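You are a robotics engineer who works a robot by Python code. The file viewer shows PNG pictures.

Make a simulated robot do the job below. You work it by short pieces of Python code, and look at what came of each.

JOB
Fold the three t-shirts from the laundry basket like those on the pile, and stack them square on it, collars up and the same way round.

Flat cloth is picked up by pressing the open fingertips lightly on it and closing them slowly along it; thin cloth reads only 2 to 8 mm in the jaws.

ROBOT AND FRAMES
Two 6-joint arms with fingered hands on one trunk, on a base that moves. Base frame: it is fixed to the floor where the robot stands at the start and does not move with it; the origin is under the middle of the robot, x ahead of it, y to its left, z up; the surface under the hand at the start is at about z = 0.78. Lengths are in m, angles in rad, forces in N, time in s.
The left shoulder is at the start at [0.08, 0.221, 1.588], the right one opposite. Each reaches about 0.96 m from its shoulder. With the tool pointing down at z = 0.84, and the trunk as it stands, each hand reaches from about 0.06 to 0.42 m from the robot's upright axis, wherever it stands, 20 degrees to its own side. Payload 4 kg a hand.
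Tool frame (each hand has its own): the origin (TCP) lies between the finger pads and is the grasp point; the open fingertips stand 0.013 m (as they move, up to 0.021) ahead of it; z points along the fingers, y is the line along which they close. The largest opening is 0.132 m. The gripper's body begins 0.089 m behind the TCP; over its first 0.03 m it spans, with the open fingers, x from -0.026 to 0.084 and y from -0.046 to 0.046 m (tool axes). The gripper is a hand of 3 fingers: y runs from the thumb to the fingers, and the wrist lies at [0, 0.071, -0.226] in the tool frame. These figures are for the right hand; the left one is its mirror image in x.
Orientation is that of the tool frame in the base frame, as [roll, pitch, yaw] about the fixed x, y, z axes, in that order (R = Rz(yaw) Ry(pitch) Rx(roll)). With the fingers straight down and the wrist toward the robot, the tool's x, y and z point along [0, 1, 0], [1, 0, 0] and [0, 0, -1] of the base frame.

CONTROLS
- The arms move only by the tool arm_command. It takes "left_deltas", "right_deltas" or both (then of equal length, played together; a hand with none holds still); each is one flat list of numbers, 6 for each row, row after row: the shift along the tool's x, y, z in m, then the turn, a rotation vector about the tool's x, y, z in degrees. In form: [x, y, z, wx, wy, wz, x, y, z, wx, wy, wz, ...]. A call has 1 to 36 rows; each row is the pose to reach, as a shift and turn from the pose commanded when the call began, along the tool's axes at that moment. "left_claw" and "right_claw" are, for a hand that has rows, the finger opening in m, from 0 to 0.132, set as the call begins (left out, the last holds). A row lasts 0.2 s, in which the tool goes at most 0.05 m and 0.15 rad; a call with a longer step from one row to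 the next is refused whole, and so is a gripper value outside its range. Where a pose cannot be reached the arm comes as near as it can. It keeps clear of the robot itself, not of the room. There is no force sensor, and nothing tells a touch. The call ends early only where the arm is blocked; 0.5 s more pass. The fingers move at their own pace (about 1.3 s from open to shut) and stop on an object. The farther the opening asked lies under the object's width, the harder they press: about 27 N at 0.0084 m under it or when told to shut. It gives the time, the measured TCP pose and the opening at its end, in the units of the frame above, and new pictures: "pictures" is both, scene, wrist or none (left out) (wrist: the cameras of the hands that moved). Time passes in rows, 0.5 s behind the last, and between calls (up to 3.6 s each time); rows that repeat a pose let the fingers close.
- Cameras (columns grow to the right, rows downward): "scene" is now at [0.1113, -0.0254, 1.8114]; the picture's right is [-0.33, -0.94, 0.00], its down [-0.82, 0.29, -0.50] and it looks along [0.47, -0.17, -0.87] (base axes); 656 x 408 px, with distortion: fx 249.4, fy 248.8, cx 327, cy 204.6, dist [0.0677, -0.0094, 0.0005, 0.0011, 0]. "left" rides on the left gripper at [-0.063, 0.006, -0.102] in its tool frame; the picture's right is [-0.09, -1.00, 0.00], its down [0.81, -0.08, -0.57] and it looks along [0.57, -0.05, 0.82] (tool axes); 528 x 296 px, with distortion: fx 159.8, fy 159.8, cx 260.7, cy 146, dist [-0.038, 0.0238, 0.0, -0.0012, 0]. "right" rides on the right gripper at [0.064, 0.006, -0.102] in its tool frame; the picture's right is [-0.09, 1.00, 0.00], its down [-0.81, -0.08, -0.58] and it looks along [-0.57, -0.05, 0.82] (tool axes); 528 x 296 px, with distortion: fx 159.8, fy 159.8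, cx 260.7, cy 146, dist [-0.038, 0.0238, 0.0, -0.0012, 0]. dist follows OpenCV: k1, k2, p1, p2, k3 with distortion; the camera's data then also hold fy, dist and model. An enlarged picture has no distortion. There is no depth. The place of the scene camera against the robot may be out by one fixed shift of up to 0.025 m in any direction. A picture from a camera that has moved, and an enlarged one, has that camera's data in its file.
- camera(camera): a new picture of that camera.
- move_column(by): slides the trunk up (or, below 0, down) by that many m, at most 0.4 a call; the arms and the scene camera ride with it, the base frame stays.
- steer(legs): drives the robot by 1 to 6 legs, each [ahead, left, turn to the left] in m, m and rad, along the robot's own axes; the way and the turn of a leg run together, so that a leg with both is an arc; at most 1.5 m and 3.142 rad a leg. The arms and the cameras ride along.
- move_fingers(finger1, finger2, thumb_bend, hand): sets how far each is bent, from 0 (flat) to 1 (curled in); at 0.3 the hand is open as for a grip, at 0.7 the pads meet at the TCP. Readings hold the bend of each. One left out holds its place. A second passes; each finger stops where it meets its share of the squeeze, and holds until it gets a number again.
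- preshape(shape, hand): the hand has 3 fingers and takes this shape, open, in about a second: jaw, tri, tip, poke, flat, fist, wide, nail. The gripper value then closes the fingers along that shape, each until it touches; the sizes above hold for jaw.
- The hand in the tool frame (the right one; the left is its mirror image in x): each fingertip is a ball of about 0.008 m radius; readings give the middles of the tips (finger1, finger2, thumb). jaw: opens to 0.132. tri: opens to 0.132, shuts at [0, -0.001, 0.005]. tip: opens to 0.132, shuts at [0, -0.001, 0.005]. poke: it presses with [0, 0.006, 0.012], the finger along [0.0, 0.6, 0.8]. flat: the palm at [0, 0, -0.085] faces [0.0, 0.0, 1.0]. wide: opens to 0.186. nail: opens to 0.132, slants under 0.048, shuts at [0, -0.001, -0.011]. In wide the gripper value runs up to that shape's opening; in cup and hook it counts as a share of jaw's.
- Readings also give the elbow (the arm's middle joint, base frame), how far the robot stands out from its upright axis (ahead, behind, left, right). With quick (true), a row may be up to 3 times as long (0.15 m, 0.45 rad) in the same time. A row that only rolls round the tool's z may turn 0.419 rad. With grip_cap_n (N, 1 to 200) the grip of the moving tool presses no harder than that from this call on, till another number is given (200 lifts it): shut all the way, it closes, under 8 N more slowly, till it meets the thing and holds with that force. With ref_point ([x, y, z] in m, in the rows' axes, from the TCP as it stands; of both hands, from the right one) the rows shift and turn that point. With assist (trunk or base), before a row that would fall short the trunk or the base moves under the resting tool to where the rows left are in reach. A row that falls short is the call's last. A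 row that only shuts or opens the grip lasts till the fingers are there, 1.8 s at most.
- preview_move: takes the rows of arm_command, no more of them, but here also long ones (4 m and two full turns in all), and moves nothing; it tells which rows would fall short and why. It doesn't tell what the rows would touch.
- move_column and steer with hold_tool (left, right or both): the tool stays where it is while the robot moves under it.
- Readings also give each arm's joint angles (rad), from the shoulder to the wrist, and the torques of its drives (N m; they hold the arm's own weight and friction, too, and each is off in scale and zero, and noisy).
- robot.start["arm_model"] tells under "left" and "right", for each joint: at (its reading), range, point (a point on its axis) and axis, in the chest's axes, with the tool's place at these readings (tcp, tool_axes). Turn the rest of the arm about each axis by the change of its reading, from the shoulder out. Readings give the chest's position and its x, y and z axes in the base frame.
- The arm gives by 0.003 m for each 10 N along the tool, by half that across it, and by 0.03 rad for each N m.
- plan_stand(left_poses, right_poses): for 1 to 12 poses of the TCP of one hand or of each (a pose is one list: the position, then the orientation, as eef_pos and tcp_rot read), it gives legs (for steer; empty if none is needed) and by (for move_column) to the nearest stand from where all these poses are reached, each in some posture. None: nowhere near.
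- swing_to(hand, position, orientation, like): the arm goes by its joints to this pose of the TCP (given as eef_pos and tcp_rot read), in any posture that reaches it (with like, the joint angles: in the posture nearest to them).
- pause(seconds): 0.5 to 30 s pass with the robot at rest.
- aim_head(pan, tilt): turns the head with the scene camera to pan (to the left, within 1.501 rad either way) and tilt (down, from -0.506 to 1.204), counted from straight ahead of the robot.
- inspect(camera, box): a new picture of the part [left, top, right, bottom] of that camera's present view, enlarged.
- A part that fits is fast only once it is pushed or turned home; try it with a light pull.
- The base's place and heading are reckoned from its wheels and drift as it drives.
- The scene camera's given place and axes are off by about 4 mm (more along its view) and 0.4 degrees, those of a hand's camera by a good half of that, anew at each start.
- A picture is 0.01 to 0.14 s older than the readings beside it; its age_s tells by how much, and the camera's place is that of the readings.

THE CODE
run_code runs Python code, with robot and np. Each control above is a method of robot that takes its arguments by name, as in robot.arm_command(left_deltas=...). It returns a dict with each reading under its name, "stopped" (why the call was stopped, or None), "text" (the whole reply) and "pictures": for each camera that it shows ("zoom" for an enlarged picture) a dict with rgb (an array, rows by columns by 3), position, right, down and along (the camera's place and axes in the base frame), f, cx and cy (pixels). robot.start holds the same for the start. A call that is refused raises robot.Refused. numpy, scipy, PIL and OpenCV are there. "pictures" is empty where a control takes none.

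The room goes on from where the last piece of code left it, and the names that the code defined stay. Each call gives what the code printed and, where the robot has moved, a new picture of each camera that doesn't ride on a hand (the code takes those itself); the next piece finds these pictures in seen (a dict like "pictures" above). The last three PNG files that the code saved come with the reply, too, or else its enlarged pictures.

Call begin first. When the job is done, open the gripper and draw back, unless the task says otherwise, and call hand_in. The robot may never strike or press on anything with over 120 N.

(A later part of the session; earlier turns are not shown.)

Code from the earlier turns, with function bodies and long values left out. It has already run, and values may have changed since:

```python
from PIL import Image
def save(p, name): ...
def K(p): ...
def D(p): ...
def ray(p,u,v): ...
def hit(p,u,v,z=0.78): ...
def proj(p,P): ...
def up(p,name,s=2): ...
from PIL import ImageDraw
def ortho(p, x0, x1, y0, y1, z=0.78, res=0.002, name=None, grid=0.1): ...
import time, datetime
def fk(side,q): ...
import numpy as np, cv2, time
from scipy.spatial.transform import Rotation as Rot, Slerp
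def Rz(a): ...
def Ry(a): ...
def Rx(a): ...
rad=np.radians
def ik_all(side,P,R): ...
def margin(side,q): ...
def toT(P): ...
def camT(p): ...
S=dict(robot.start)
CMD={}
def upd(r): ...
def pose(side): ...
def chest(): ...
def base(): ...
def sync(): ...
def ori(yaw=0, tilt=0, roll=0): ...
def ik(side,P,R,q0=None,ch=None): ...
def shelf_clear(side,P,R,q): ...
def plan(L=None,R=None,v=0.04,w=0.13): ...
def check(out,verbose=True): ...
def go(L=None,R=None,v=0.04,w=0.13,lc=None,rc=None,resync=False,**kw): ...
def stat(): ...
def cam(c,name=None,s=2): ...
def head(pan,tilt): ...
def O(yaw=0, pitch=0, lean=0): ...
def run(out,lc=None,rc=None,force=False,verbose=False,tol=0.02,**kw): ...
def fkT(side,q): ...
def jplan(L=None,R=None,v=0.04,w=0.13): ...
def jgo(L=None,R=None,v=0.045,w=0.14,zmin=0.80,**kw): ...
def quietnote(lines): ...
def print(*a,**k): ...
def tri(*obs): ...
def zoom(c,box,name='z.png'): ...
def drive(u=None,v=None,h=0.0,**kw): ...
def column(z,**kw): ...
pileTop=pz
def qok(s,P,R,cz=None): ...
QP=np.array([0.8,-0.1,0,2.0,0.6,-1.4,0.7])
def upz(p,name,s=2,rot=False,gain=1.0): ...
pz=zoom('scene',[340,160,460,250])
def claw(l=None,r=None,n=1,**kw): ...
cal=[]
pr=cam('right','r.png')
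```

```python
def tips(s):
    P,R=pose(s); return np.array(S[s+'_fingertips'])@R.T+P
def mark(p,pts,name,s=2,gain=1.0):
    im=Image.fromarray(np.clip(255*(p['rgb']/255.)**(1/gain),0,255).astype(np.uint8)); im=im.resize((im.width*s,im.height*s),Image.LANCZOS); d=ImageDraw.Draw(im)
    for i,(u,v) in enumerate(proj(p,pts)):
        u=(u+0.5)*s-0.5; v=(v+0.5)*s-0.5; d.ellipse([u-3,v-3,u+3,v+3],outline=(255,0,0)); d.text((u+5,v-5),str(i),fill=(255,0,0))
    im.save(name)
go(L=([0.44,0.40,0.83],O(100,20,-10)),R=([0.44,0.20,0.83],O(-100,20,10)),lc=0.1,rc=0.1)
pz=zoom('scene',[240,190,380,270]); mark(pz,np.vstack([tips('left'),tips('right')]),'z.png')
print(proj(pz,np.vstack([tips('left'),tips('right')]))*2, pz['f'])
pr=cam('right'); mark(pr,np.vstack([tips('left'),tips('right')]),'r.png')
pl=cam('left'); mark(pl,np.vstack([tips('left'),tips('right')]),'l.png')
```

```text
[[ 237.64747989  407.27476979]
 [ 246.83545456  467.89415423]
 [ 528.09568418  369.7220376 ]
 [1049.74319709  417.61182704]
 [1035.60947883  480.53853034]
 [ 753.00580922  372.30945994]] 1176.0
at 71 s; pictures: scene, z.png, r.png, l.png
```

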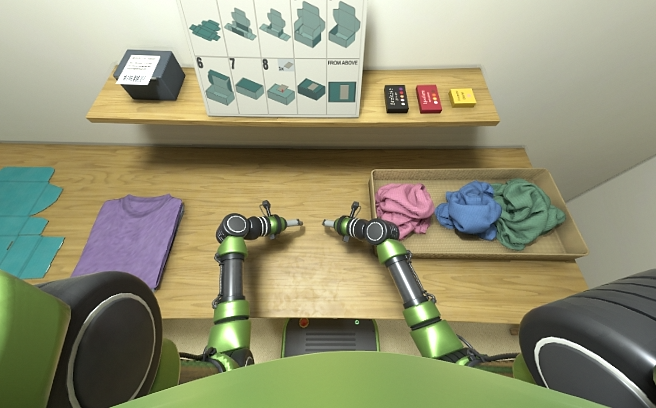

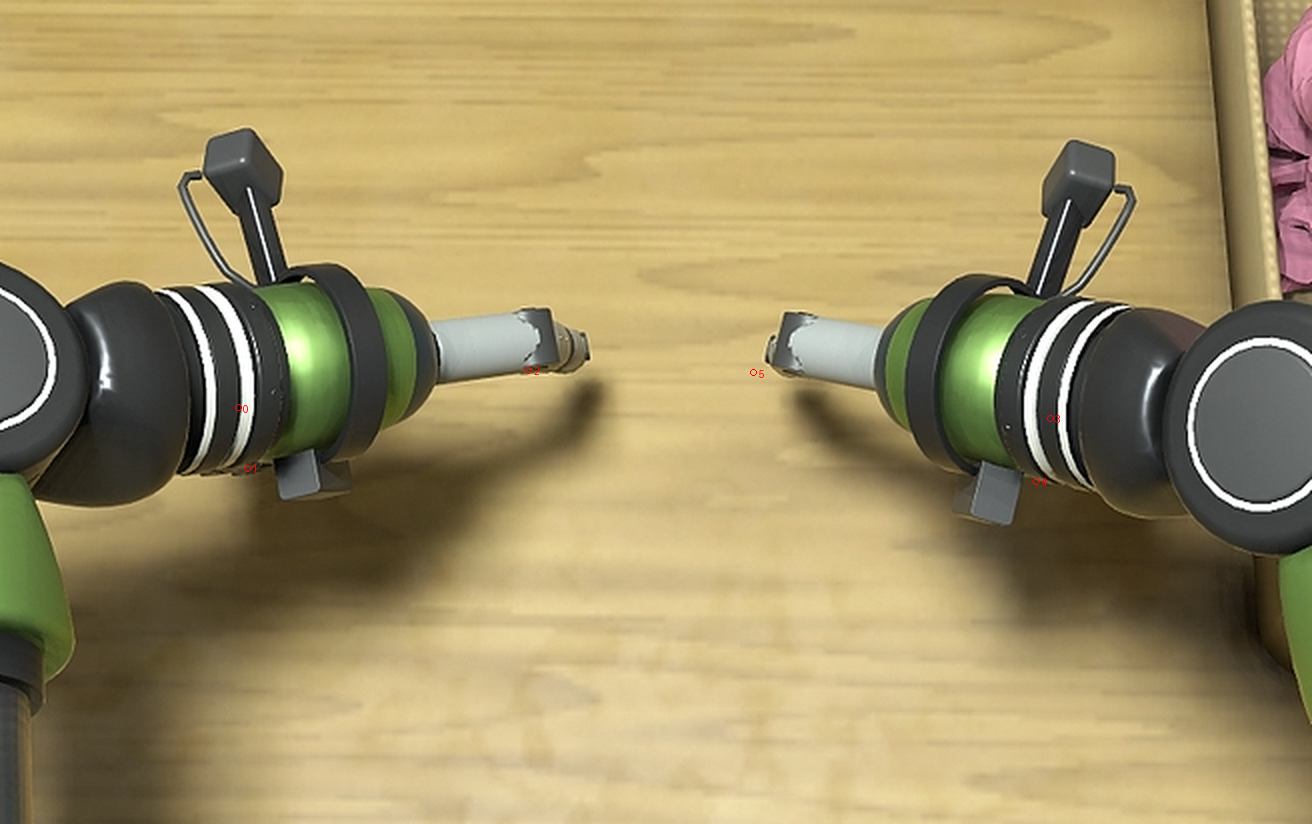

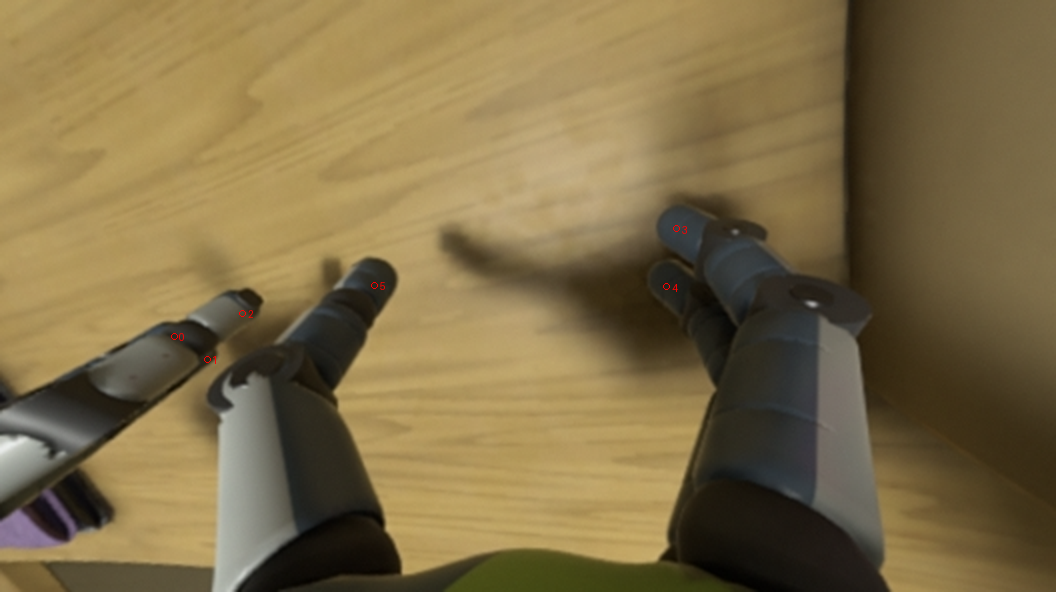

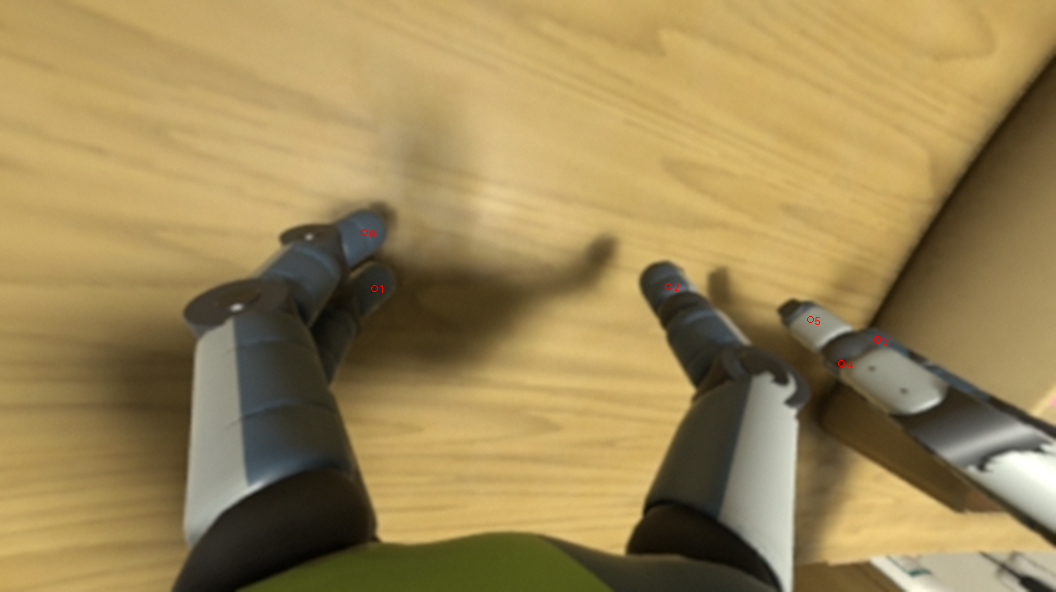

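```python
obs=[(pz,(568/2,350/2),tips('left')[2]),(pz,(790/2,353/2),tips('right')[2])]
for t in [([0.52,0.32,1.36],O(100,70,-20)),([0.52,0.32,1.36],O(90,75,0)),([0.50,0.32,1.30],O(90,80,0)),([0.50,0.32,1.30],O(135,60,0)),([0.50,0.32,1.30],Rz(rad(-30))@O(90,90,0))]: print(qok('left',*t))
Rl=Rz(rad(-30))@O(90,80,0); Rr=Rz(rad(30))@O(-90,80,0)
jgo(L=([0.52,0.33,1.32],Rl),R=([0.52,0.12,1.32],Rr)); stat()
p=head(0,0.8)
uv=proj(p,np.vstack([tips('left'),tips('right')])); print(uv)
pz=zoom('scene',[uv[:,0].min()-20,uv[:,1].min()-30,uv[:,0].max()+30,uv[:,1].max()+30]); mark(pz,np.vstack([tips('left'),tips('right')]),'z.png')
print(proj(pz,np.vstack([tips('left'),tips('right')]))*2, pz['f'])
```

```text
(np.float64(-0.13), 3, np.float64(0.114))
(np.float64(-0.14), 3, np.float64(0.119))
(np.float64(-0.13), 3, np.float64(0.14))
(np.float64(-0.15), 3, np.float64(0.111))
(np.float64(0.08), 3, np.float64(0.101))
left [0.5192 0.3304 1.3195] err [-0.0008  0.0004 -0.0005] ang 0.002 w 0.0996 q [ 0.18  0.12  0.    2.5   1.38 -1.61  1.16]
right [0.5217 0.121  1.3207] err [0.0017 0.001  0.0007] ang 0.005 w 0.0991 q [ 0.23  0.1   0.    2.52  1.39 -1.62  1.17]
base [0.007 0.226 0.016] chest z 1.4506 t 74.3
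[[263.09542048 183.90180061]
 [263.5114825  192.76969417]
 [306.54197352 207.95871238]
 [400.32597326 184.22083001]
 [399.55969597 193.66557475]
 [356.14203435 207.51144376]]
[[ 140.33535698  332.9981625 ]
 [ 143.13691596  395.67308891]
 [ 446.33409683  503.23252015]
 [1106.90431799  335.59689775]
 [1101.7247483   402.18073442]
 [ 797.32770413  500.03345313]] 883.2
at 75 s; pictures: scene, z.png
```

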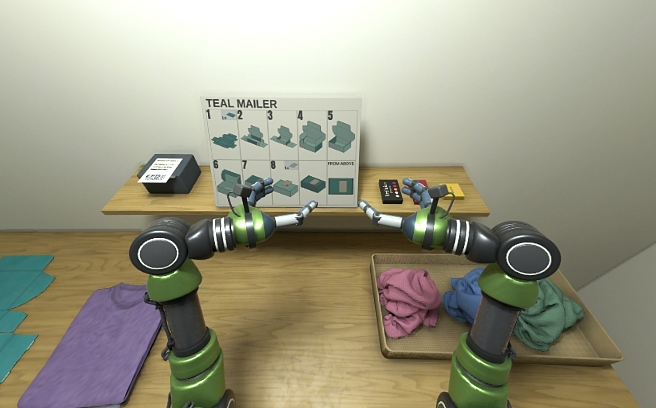

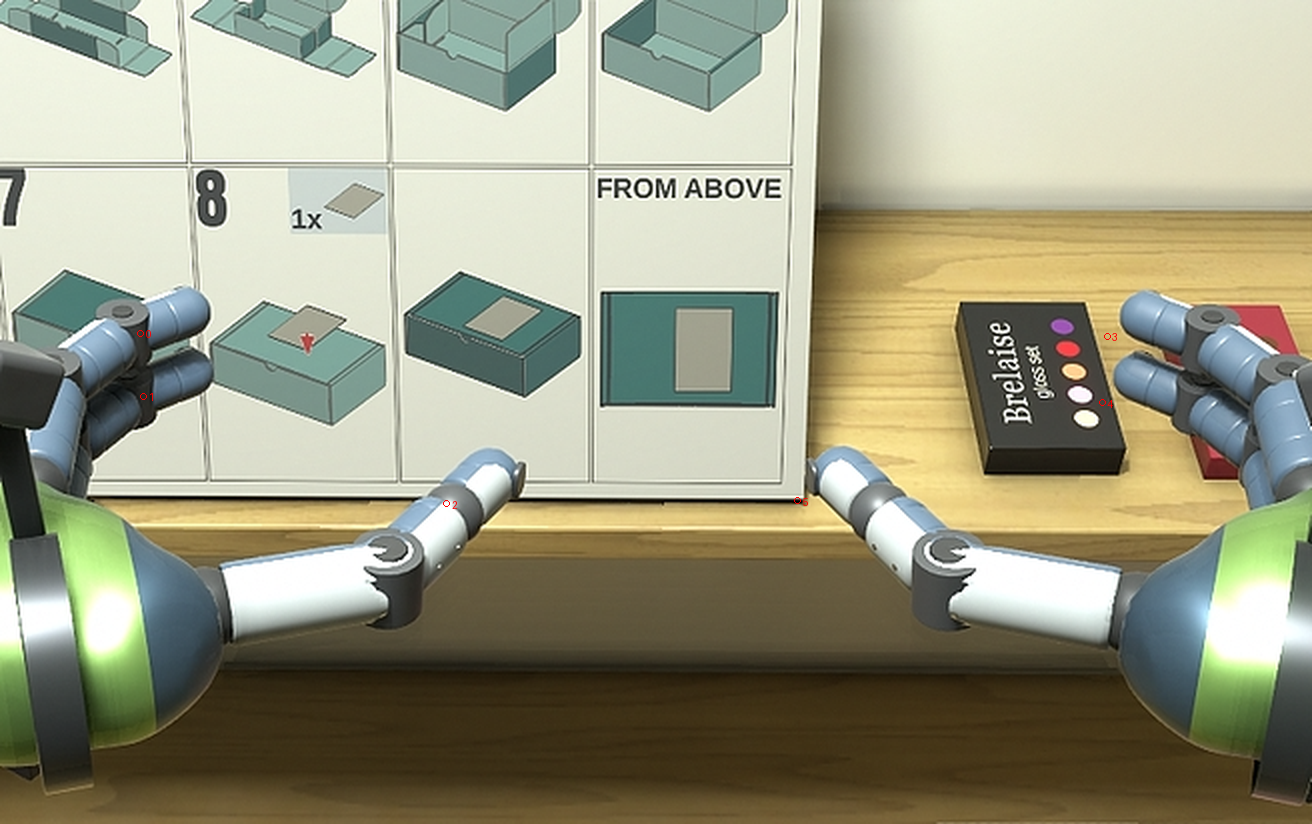

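```python
tp=np.vstack([tips('left'),tips('right')])
for uv,P in zip([(185,311),(188,372),(492,474),(1146,317),(1140,381),(839,473)],tp): obs.append((pz,(uv[0]/2-.25,uv[1]/2-.25),P))
A=np.zeros((3,3)); b=np.zeros(3)
for p_,uv,P in obs:
    d=ray(p_,*uv); M=np.eye(3)-np.outer(d,d); A+=M; b+=M@(P-p_['position'])
OFF=np.linalg.solve(A,b); print(OFF)
for p_,uv,P in obs:
    d=ray(p_,*uv); M=np.eye(3)-np.outer(d,d); print((M@(P-p_['position']-OFF)).round(4))
def fixS(p):
    p['position']=p['position']+Rz(base()[2])@OFF; return p
def cam(c,name=None,s=2):
    r=upd(robot.camera(camera=c)); p=camT(r['pictures'][c])
    if c=='scene': fixS(p)
    if name: up(p,name,s)
    return p
def head(pan,tilt):
    r=upd(robot.aim_head(pan=pan,tilt=tilt)); return fixS(camT(r['pictures']['scene']))
def zoom(c,box,name=None,s=2,gain=1.0,rot=False):
    W,H=(656,408) if c=='scene' else (528,296)
    box=[int(max(0,box[0])),int(max(0,box[1])),int(min(W,box[2])),int(min(H,box[3]))]
    r=robot.inspect(camera=c,box=box); p=camT(r['pictures']['zoom'])
    if c=='scene': fixS(p)
    if name: upz(p,name,s,rot,gain)
    return p
jgo(L=fkT('left',QP),R=([0.46,-0.03,1.02],O(-100,35)))
pr=cam('right','r.png')
p=head(0,1.1)
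```

```text
[-0.00788596  0.0133175  -0.00277282]
[0.0004 0.0017 0.0004]
[0.0007 0.0006 0.0003]
[ 0.0001 -0.0003 -0.    ]
[-0.0004  0.0001 -0.0004]
[-0.001  -0.0004 -0.001 ]
[ 0.0007 -0.0003  0.0009]
[ 0.0001 -0.0003  0.0003]
[-0.0006 -0.0009 -0.0004]
at 80 s; pictures: scene, r.png
```

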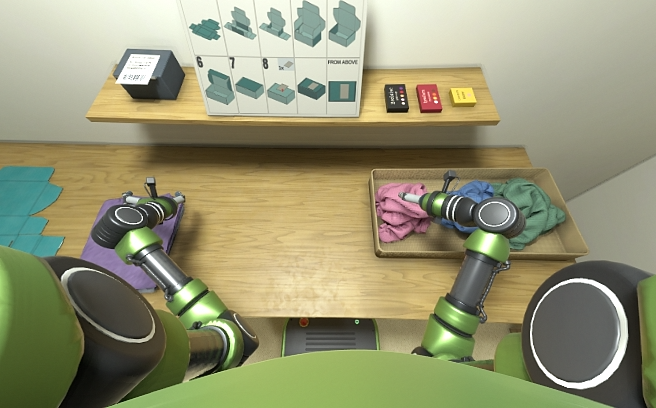

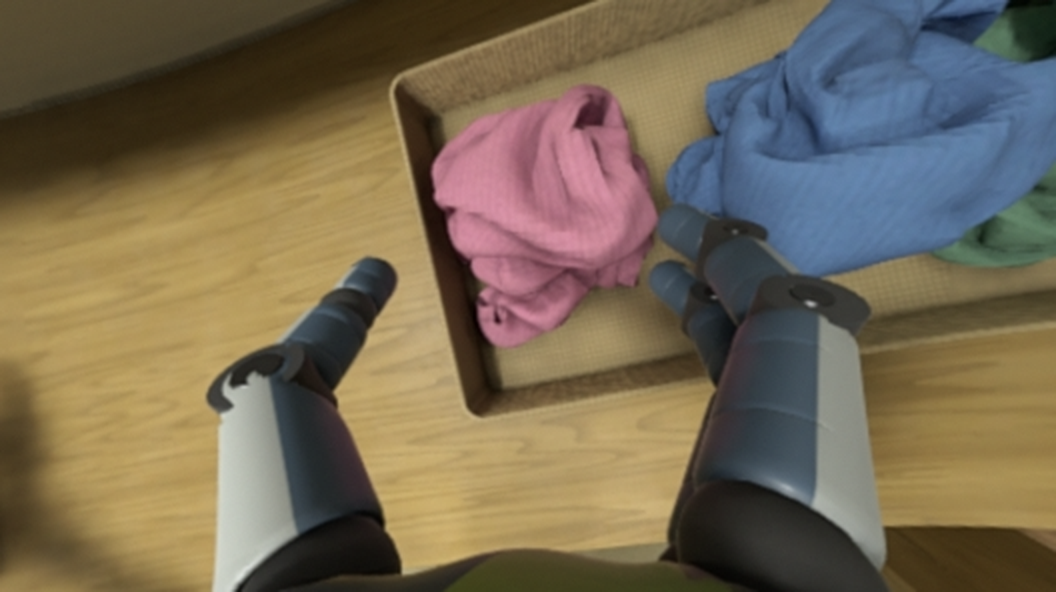

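```python
za=zoom('right',[200,30,360,180],'z1.png')
zb=zoom('scene',[365,175,445,250],'z2.png')
```

```text
at 80 s; pictures: z1.png, z2.png
```

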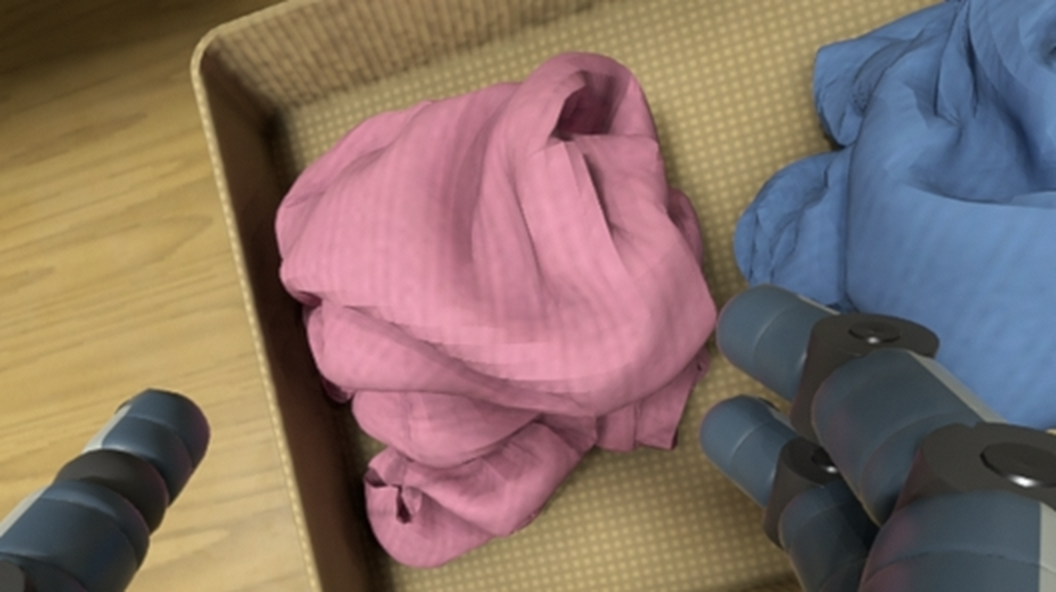

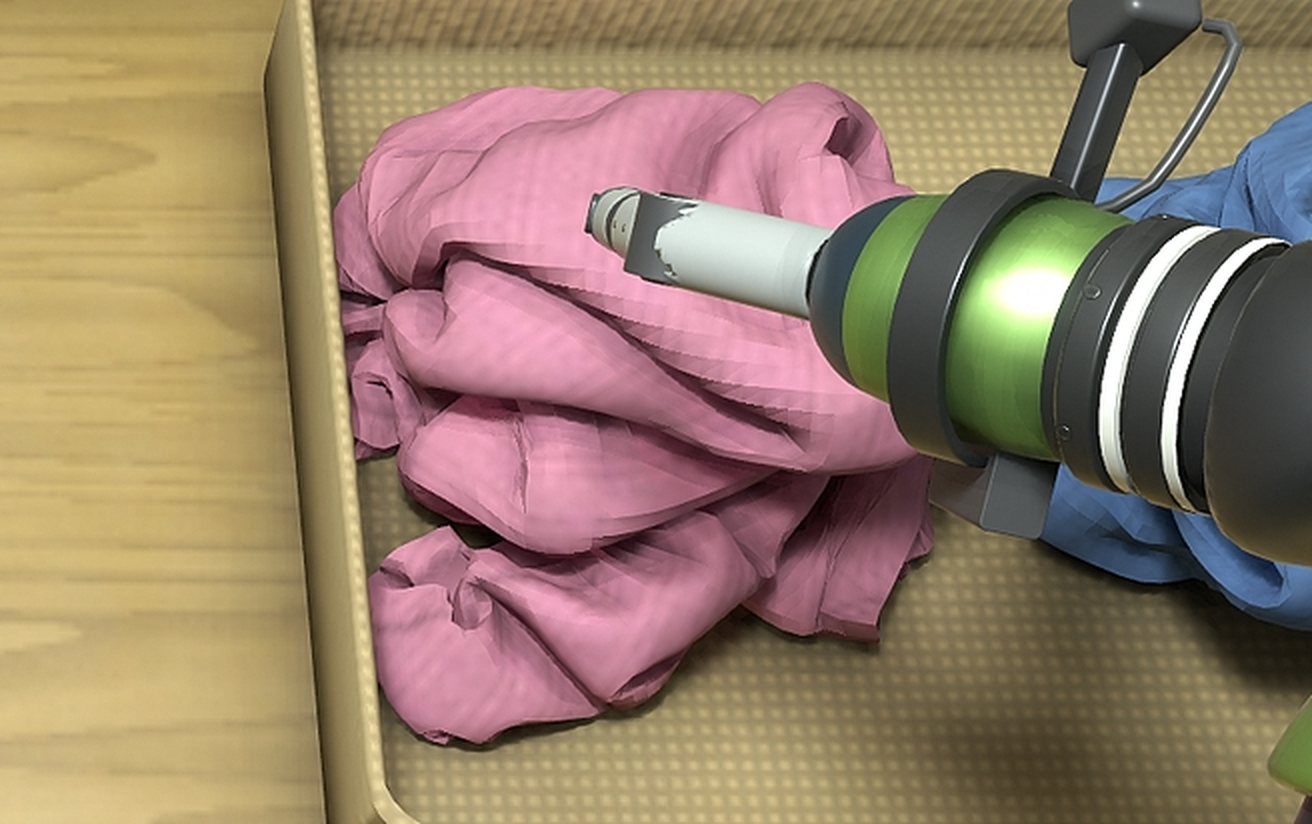

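```python
def t2(*obs):
    return tri(*[(p,u/2-.25,v/2-.25) for p,u,v in obs])
def h2(p,u,v,z=0.783): return hit(p,u/2-.25,v/2-.25,z).round(4)
print(t2((za,578,88),(zb,838,120)))
print(t2((za,672,448),(zb,878,640)))
print(t2((za,300,295),(zb,445,245)))
print(t2((za,556,137),(zb,826,153)))
print(t2((za,404,520),(zb,465,626)))
print(t2((za,596,417),(zb,812,472)))
```

```text
(array([ 0.5805, -0.0886,  0.8939]), [0.0012, 0.0012])
(array([ 0.4342, -0.111 ,  0.798 ]), [0.0012, 0.0012])
(array([0.537 , 0.0419, 0.8823]), [0.0008, 0.0008])
(array([ 0.5555, -0.0742,  0.914 ]), [0.0011, 0.0011])
(array([0.428 , 0.0332, 0.8225]), [0.0014, 0.0014])
(array([ 0.4579, -0.0678,  0.8797]), [0.0009, 0.0009])
at 80 s; pictures: none, as the robot has not moved
```

```python
t0=time.time()
G=np.array([0.442,-0.100,0.800]); Rg=O(-95,8)
jgo(R=(G+[-0.015,-0.01,0.10],Rg),rc=0.06)
go(R=(G+[-0.005,0,0.03],Rg),v=0.025)
go(R=(G,Rg),v=0.012); stat()
pr=cam('right','r0.png')
claw(r=0.0,n=4,grip_cap_n=30); print(S['right_width'],S['right_fingertips'])
go(R=(G+[0,0,0.10],O(-95,15)),v=0.02); stat()
pr=cam('right','r.png'); print(time.time()-t0)
```

```text
left [0.4711 0.7702 0.9901] err [-0.0006  0.0029 -0.0037] ang 0.003 w 0.0997 q [ 0.81 -0.1   0.    2.    0.6  -1.4   0.69]
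right [ 0.4402 -0.1005  0.8018] err [-0.0018 -0.0005  0.0018] ang 0.004 w 0.0599 q [ 0.53 -0.05  0.    1.59  0.7  -1.72  1.14]
base [0.007 0.226 0.016] chest z 1.4503 t 83.8
0.0145 [[0.0121, 0.0106, 0.0062], [-0.011, 0.0355, 0.0041], [0.0002, -0.0113, 0.0043]]
left [0.4714 0.7701 0.99  ] err [-0.0003  0.0028 -0.0038] ang 0.003 w 0.0997 q [ 0.81 -0.1   0.    2.    0.6  -1.4   0.69]
right [ 0.4434 -0.0973  0.9021] err [0.0014 0.0027 0.0021] ang 0.006 w 0.0 q [ 0.56 -0.11  0.    1.92  0.78 -1.86  1.23]
base [0.007 0.226 0.016] chest z 1.4502 t 88.1
95.4842095375061
at 88 s; pictures: scene, r0.png, r.png
```

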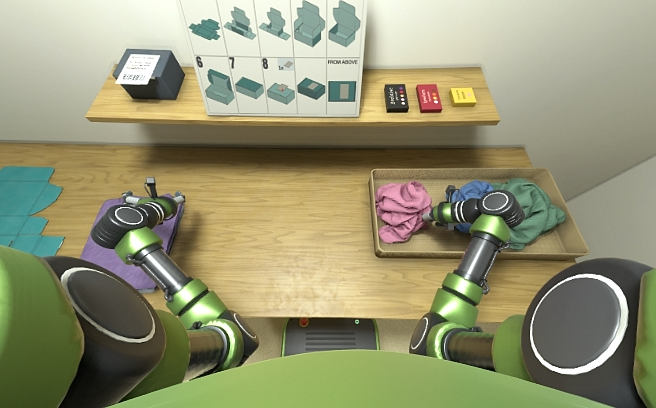

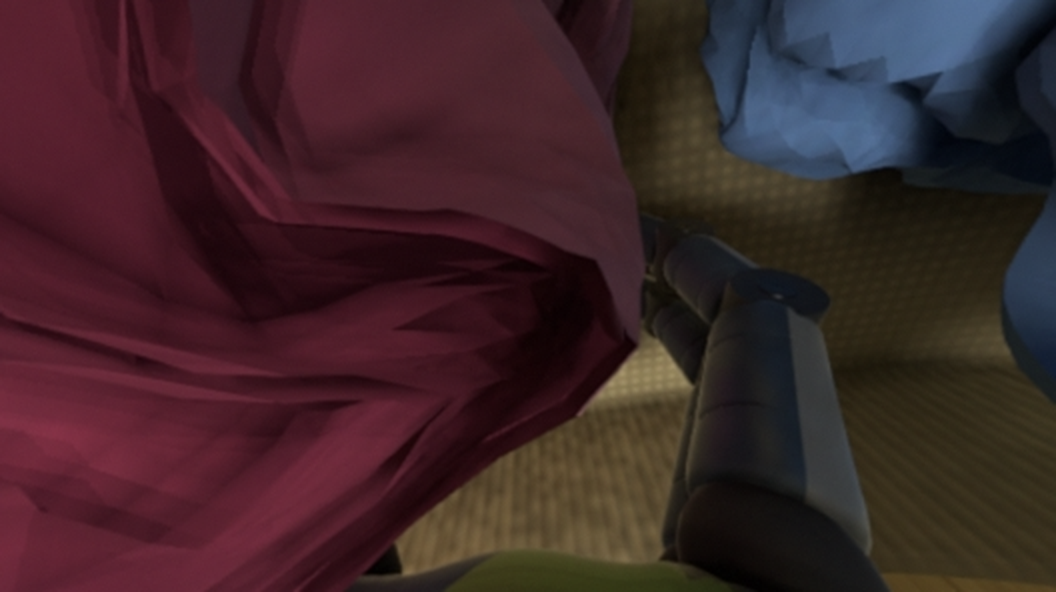

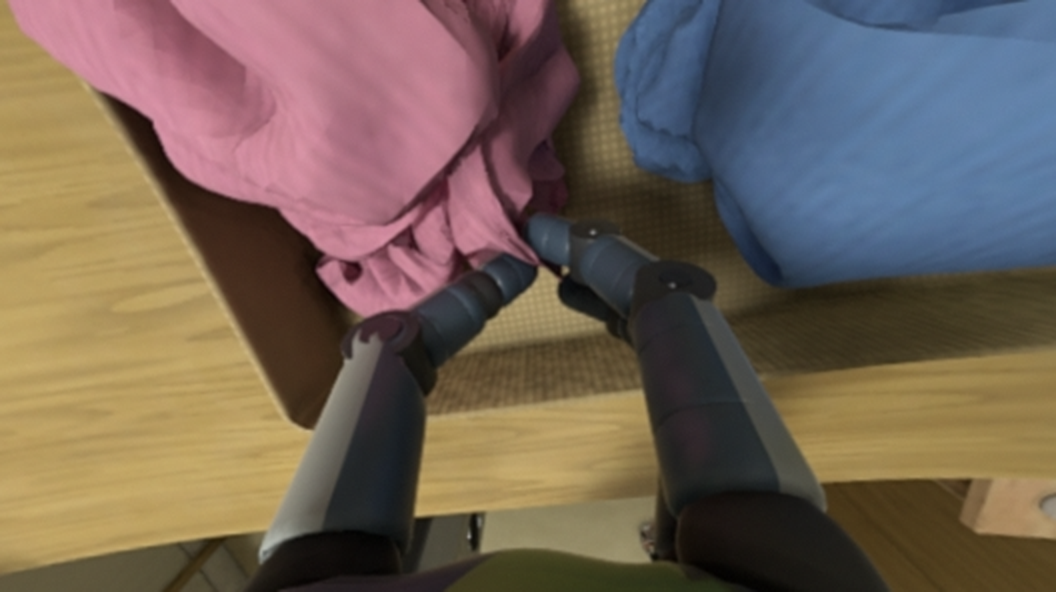

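```python
t0=time.time()
print(S['right_fingertips'],S['right_bend'])
za=zoom('right',[225,95,320,170],'z1.png',gain=1.3)
def H(side,inn=30,pitch=80):
    return Rz(rad(-inn))@O(90,pitch) if side=='left' else Rz(rad(inn))@O(-90,pitch)
jgo(R=([0.44,0.0,1.15],H('right',20,60)),rc=0.0,v=0.035)
print(S['right_fingertips'],S['right_bend'],S['right_width'])
print(time.time()-t0)
```

```text
[[0.0123, 0.0093, 0.0064], [-0.0126, 0.0208, 0.0029], [0.0003, -0.0022, 0.0046]] [0.69, 0.63, 0.7]
[[0.012, 0.0097, 0.0082], [-0.0124, 0.0086, 0.0], [0.0012, -0.0003, 0.0028]] [0.68, 0.71, 0.7] 0.0
40.06495761871338
at 91 s; pictures: scene, z1.png
```

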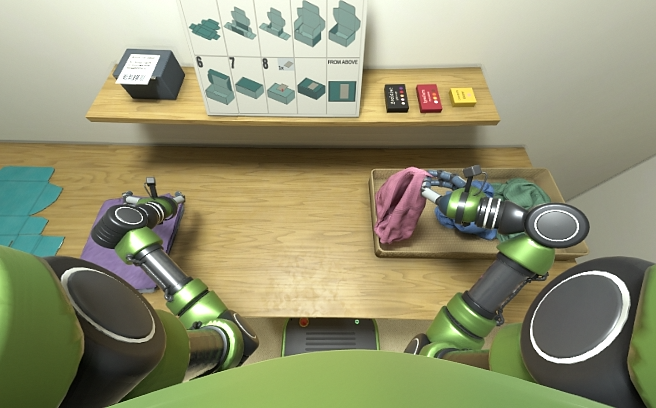

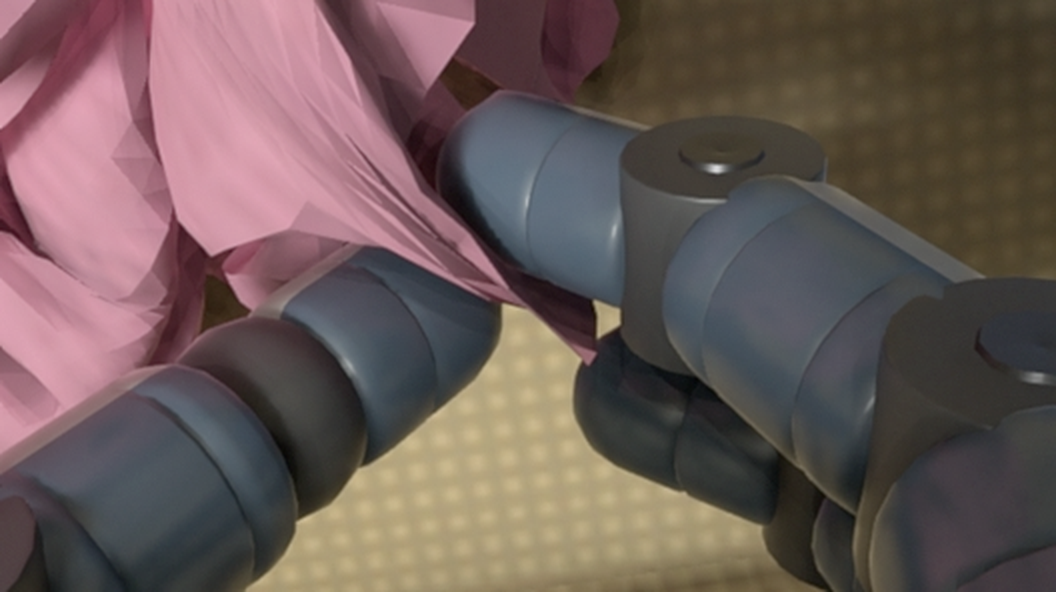

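```python
t0=time.time()
for z in (1.5,1.6,1.7,1.8):
    for inn,pit in ((30,80),(50,80),(50,100),(70,90)):
        print(z,inn,pit,qok('right',[0.45,0.25,z],H('right',inn,pit),1.587))
column(1.587); print(time.time()-t0)
```

```text
1.5 30 80 (np.float64(-0.16), 3, np.float64(0.151))
1.5 50 80 (np.float64(0.01), 3, np.float64(0.125))
1.5 50 100 (np.float64(0.08), 3, np.float64(0.125))
1.5 70 90 (np.float64(0.26), 5, np.float64(0.104))
1.6 30 80 (np.float64(-0.16), 3, np.float64(0.18))
1.6 50 80 (np.float64(0.01), 3, np.float64(0.159))
1.6 50 100 (np.float64(0.0), 3, np.float64(0.154))
1.6 70 90 (np.float64(0.24), 3, np.float64(0.133))
1.7 30 80 (np.float64(-0.03), 3, np.float64(0.153))
1.7 50 80 (np.float64(0.12), 3, np.float64(0.145))
1.7 50 100 (np.float64(0.03), 3, np.float64(0.193))
1.7 70 90 (np.float64(0.29), 3, np.float64(0.141))
1.8 30 80 (np.float64(-0.03), 5, np.float64(0.118))
1.8 50 80 (np.float64(0.28), 5, np.float64(0.103))
1.8 50 100 (np.float64(0.15), 3, np.float64(0.132))
1.8 70 90 (np.float64(0.43), 3, np.float64(0.105))
34.4076509475708
at 94 s; pictures: scene
```

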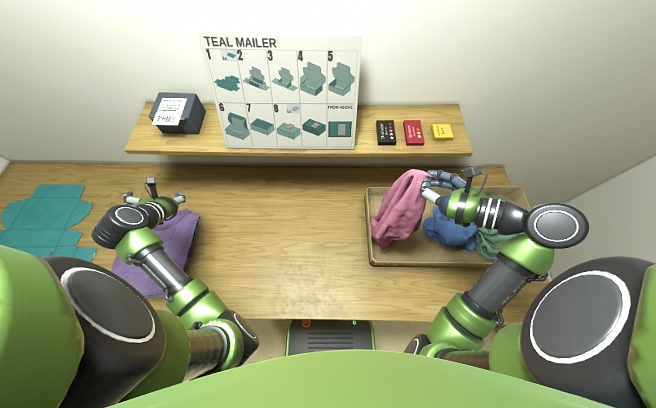

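```python
t0=time.time()
def chain(*outs):
    o={}
    for x in outs:
        for s in x: o.setdefault(s,[]).extend(x[s])
    return o
jgo(R=([0.46,0.02,1.68],H('right',55,85)),v=0.048,w=0.145)
go(R=([0.44,0.28,1.76],H('right',70,90)),v=0.045)
stat(); print(time.time()-t0)
p=head(0,0.75); up(p,'s.png')
pl=cam('left','l.png')
```

```text
left [0.4716 0.7707 1.1265] err [0.0005 0.0012 0.0012] ang 0.001 w 0.0997 q [ 0.81 -0.1   0.    2.    0.6  -1.4   0.69]
right [0.4429 0.2812 1.7598] err [ 0.0029  0.0012 -0.0002] ang 0.005 w 0.0 q [-0.09  1.    0.    2.24  1.81 -1.55  1.66]
base [0.007 0.226 0.016] chest z 1.5868 t 101.4
90.27269339561462
at 104 s; pictures: scene, s.png, l.png
```

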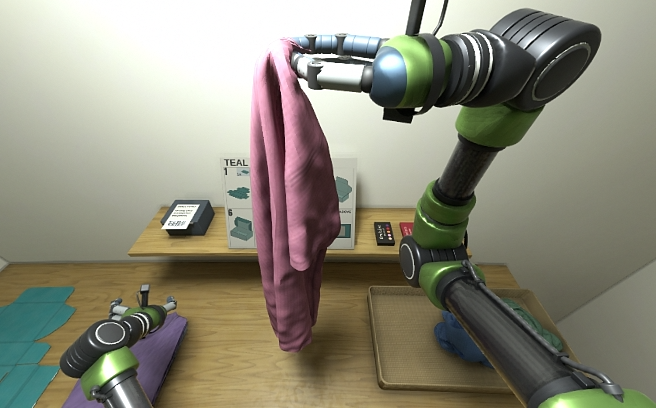

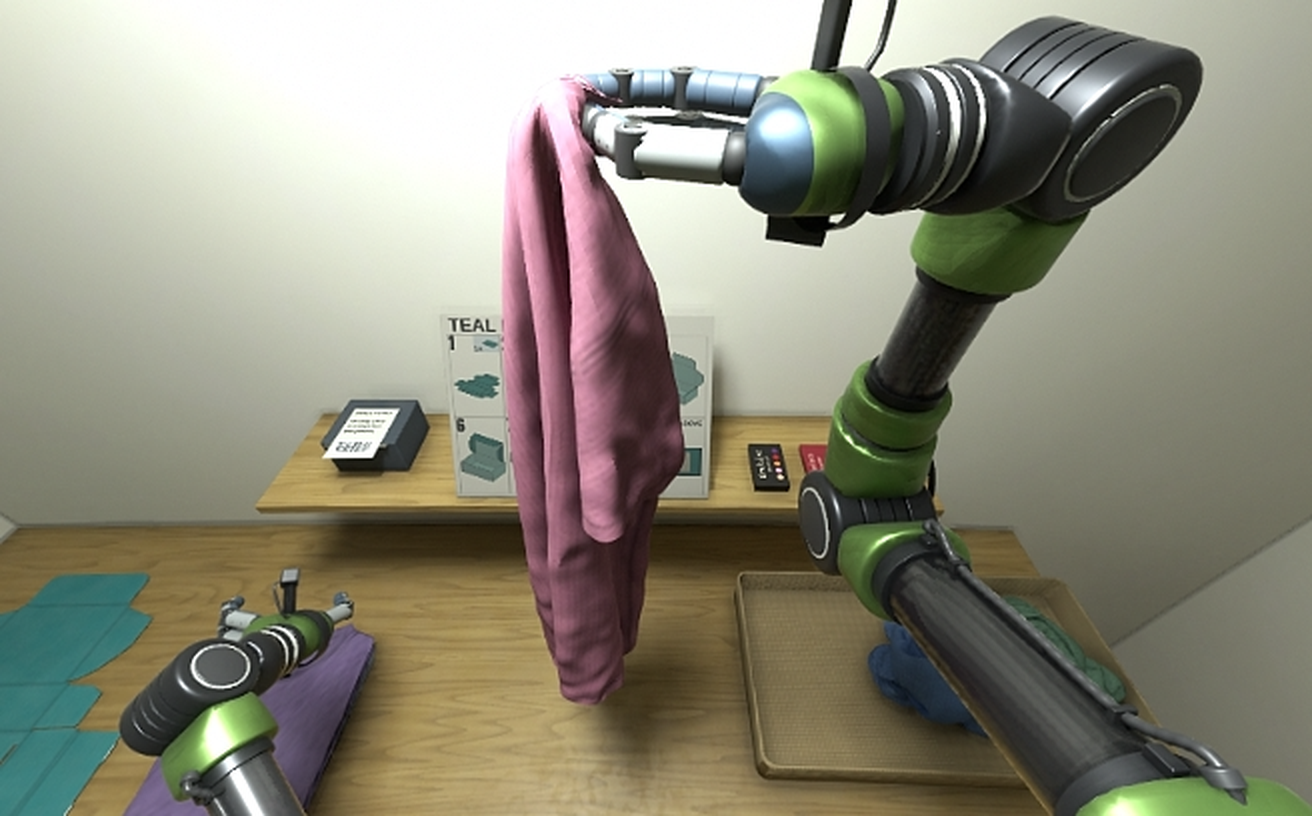

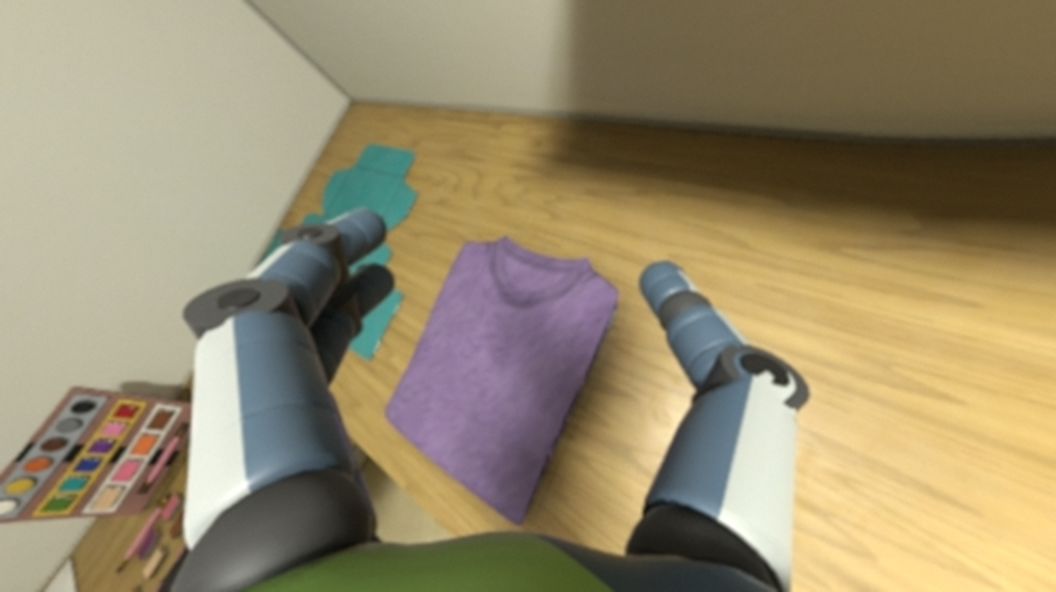

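```python
t0=time.time()
for P,inn,pit in (([0.40,0.62,1.35],80,105),([0.36,0.62,1.35],70,105),([0.40,0.65,1.3],80,100),([0.36,0.62,1.35],70,115)): print(qok('left',P,H('left',inn,pit)))
jgo(L=([0.40,0.62,1.35],H('left',80,105)),v=0.048,w=0.145,lc=0.132)
pl=cam('left','l.png')
p=cam('scene')
zb=zoom('scene',[210,190,390,360],'z2.png',gain=1.3)
print(time.time()-t0)
```

```text
None
None
(np.float64(-0.43), 1, np.float64(0.139))
None
Traceback (most recent call last):
  File "code32", line 4, in <module>
    jgo(L=([0.40,0.62,1.35],H('left',80,105)),v=0.048,w=0.145,lc=0.132)
    ~~~^^^^^^^^^^^^^^^^^^^^^^^^^^^^^^^^^^^^^^^^^^^^^^^^^^^^^^^^^^^^^^^^
  File "code9", line 45, in jgo
    o=jplan(L,R,v,w)
  File "code9", line 30, in jplan
    if not sols: raise RuntimeError('no ik '+s+str([(q.round(2),margin(s,q)) for q in ik_all(s,C.T@(np.array(t[0])-c0),C.T@t[1])[:2]]))
                 ^^^^^^^^^^^^^^^^^^^^^^^^^^^^^^^^^^^^^^^^^^^^^^^^^^^^^^^^^^^^^^^^^^^^^^^^^^^^^^^^^^^^^^^^^^^^^^^^^^^^^^^^^^^^^^^^^^^^^^
RuntimeError: no ik left[(array([ 0.83,  0.42,  0.  ,  1.35, -0.43,  2.71, -2.17]), (np.float64(-0.7010802140703403), 5)), (array([ 0.83,  0.42,  0.  ,  1.35,  2.72, -2.71,  0.97]), (np.float64(-0.7010802140703403), 5))]
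at 104 s; pictures: none, as the robot has not moved
```

```python
def bestq(s,P,R,ch=None):
    c0,C=ch if ch is not None else chest()
    sols=[q for q in ik_all(s,C.T@(np.array(P)-c0),C.T@R) if q[5]<0]
    if not sols: return None,-9
    q=max(sols,key=lambda q:margin(s,q)[0]); return q,margin(s,q)[0]
def lookpose(s,target,lo,hi,n=4000,seed=0):
    rng=np.random.default_rng(seed); sg=-1 if s=='left' else 1; q0=np.array(S[s+'_joint angles']); best=None
    al=np.array([-sg*0.57,-0.05,0.82]); al/=np.linalg.norm(al); co=np.array([sg*0.063,0.006,-0.102])
    for i in range(n):
        cp=rng.uniform(lo,hi); d=np.array(target)-cp; d/=np.linalg.norm(d)
        Ra=Rot.align_vectors([d],[al])[0].as_matrix(); R=Rot.from_rotvec(d*rng.uniform(-np.pi,np.pi)).as_matrix()@Ra
        P=cp-R@co; q,m=bestq(s,P,R)
        if m<0.12: continue
        c=np.abs(q-q0).max()+0.2*np.abs(q-q0).sum()
        if best is None or c<best[0]:
            if shelf_clear(s,P,R,q)>0.04: best=(c,P,R,q)
    return best
b=lookpose('left',[0.44,0.28,1.2],[0.3,0.62,1.2],[0.5,0.72,1.4]); print(b)
t0=time.time()
jgo(L=(b[1],b[2]),v=0.048,w=0.145,lc=0.132)
pl=cam('left','l.png')
p=cam('scene')
zb=zoom('scene',[210,190,390,360],'z2.png',gain=1.3)
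print(time.time()-t0)
```

```text
(np.float64(1.9079554565615726), array([0.42887358, 0.51362931, 1.25012357]), array([[-0.74023018, -0.33689435,  0.58186036],
       [-0.66407346,  0.23093908, -0.71110729],
       [ 0.10519373, -0.9127811 , -0.39467068]]), array([ 0.88059179, -0.17608869,  0.        ,  2.04138568,  1.88980601,
       -1.60990357,  1.99950026]))
73.74108266830444
at 112 s; pictures: scene, l.png, z2.png
```

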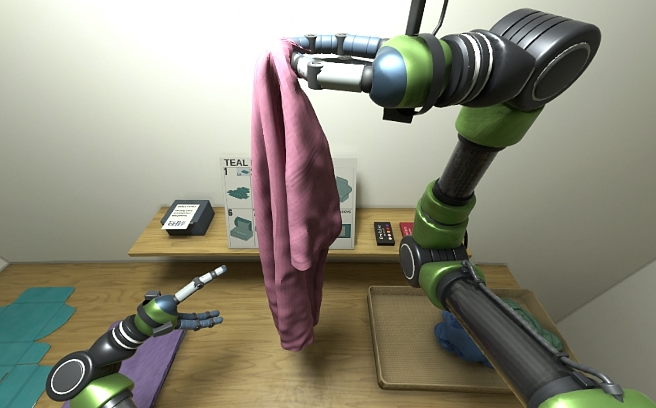

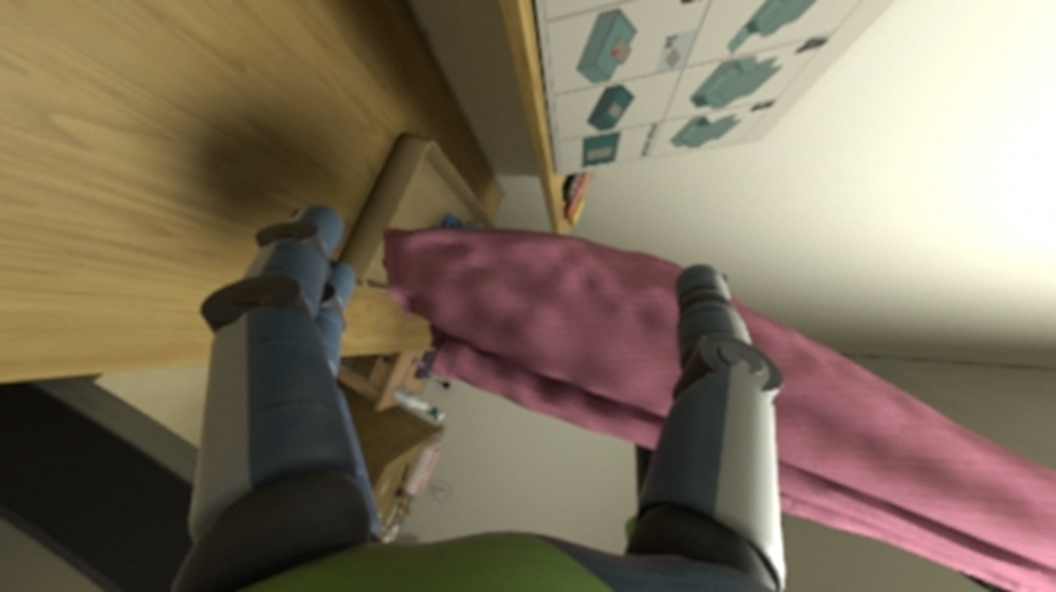

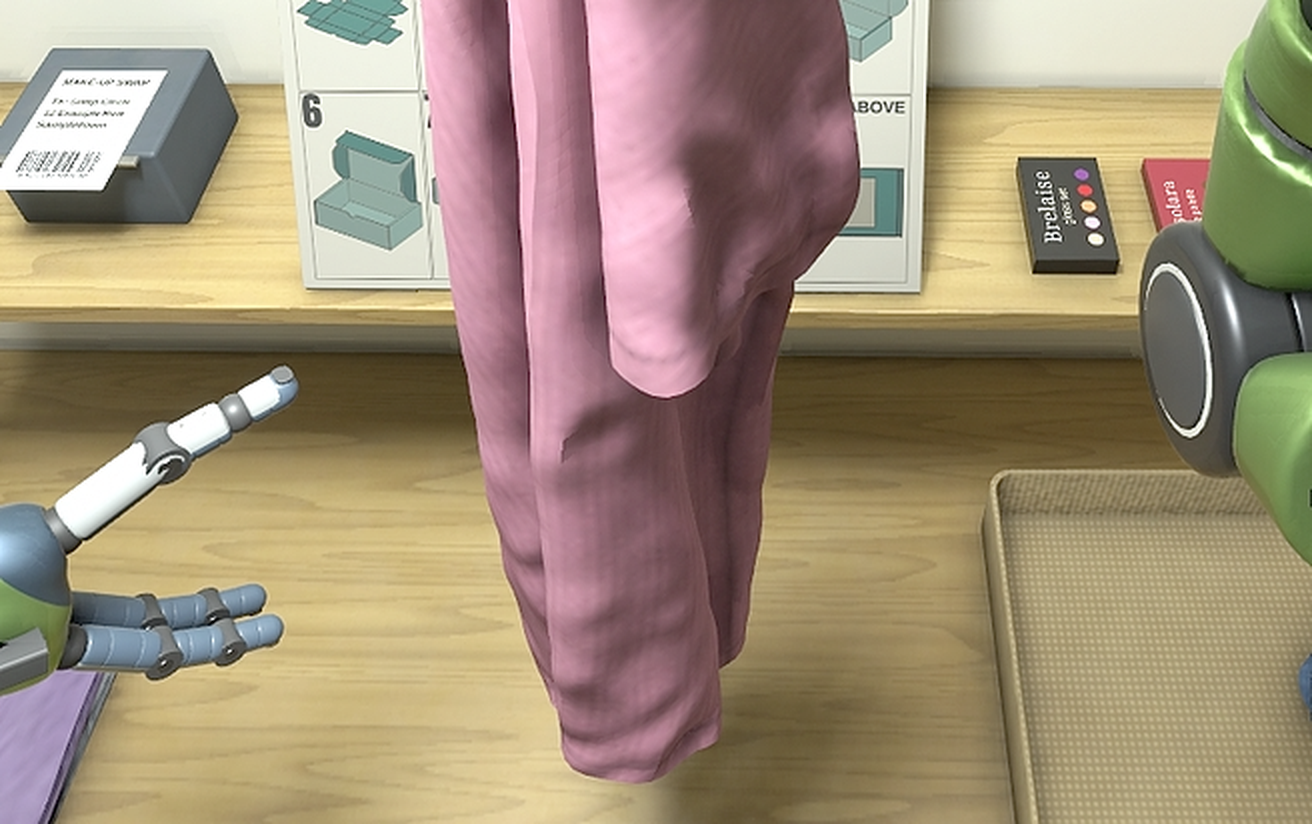

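```python
def virt(p,target,f=500,W=700,Hh=800,name=None,gain=1.0,upv=(0,0,1)):
    a=np.array(target,float)-p['position']; a/=np.linalg.norm(a); r=np.cross(a,upv); r/=np.linalg.norm(r); d=np.cross(a,r)
    U,V=np.meshgrid(np.arange(W),np.arange(Hh))
    P=p['position']+a+((U-W/2)/f)[...,None]*r+((V-Hh/2)/f)[...,None]*d
    uv=proj(p,P.reshape(-1,3)).astype(np.float32)
    im=cv2.remap(p['rgb'],uv[:,0].reshape(U.shape),uv[:,1].reshape(U.shape),cv2.INTER_CUBIC)
    q=dict(rgb=im,position=p['position'],right=r,down=d,along=a,f=f,cx=W/2,cy=Hh/2)
    if name: upz(q,name,1,False,gain)
    return q
def zoomat(c,P,half,p=None,**kw):
    p=p or cam(c); u,v=proj(p,P)[0]; h=half/np.linalg.norm(np.array(P)-p['position'])*p['f']
    return zoom(c,[u-h,v-h,u+h,v+h],**kw)
def mosaic(c,target,half,name=None,N=900,gain=1.0,upv=(0,0,1),tiles=2,p=None):
    # sharp upright view built from several enlargements
    p=p or cam(c); dist=np.linalg.norm(np.array(target)-p['position']); f=N/2/(half/dist)
    q=virt(p,target,f,N,N,upv=upv); im=q['rgb'].copy()
    for i in range(tiles):
        for j in range(tiles):
            us=np.array([i,i+1,i,i+1])*N/tiles; vs=np.array([j,j,j+1,j+1])*N/tiles
            uv=proj(p,[q['position']+ray(q,u,v) for u,v in zip(us,vs)])
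            W,H_=p['rgb'].shape[1],p['rgb'].shape[0]
            box=[max(0,uv[:,0].min()-2),max(0,uv[:,1].min()-2),min(W,uv[:,0].max()+2),min(H_,uv[:,1].max()+2)]
            if box[2]-box[0]<8 or box[3]-box[1]<8: continue
            z=zoom(c,box); z2=dict(z); z2['rgb']=np.maximum(z['rgb'],1)
            w=virt(z2,target,f,N,N,upv=upv)['rgb']; m=cv2.erode((w.max(2)>0).astype(np.uint8),np.ones((9,9),np.uint8),borderValue=1)>0
            sl=np.zeros_like(m); sl[int(vs[0]):int(vs[2]),int(us[0]):int(us[1])]=True
            im[m&sl]=w[m&sl]
    q['rgb']=im
    if name: upz(q,name,1,False,gain)
    return q
t0=time.time()
ml=mosaic('left',[0.45,0.29,1.2],0.28,'m1.png',gain=1.3)
zb=zoom('scene',[240,20,350,110],'z2.png',gain=1.0)
pr=cam('right','r.png')
print(time.time()-t0, S['time_s'])
```

```text
12.123637914657593 111.6
at 112 s; pictures: m1.png, z2.png, r.png
```

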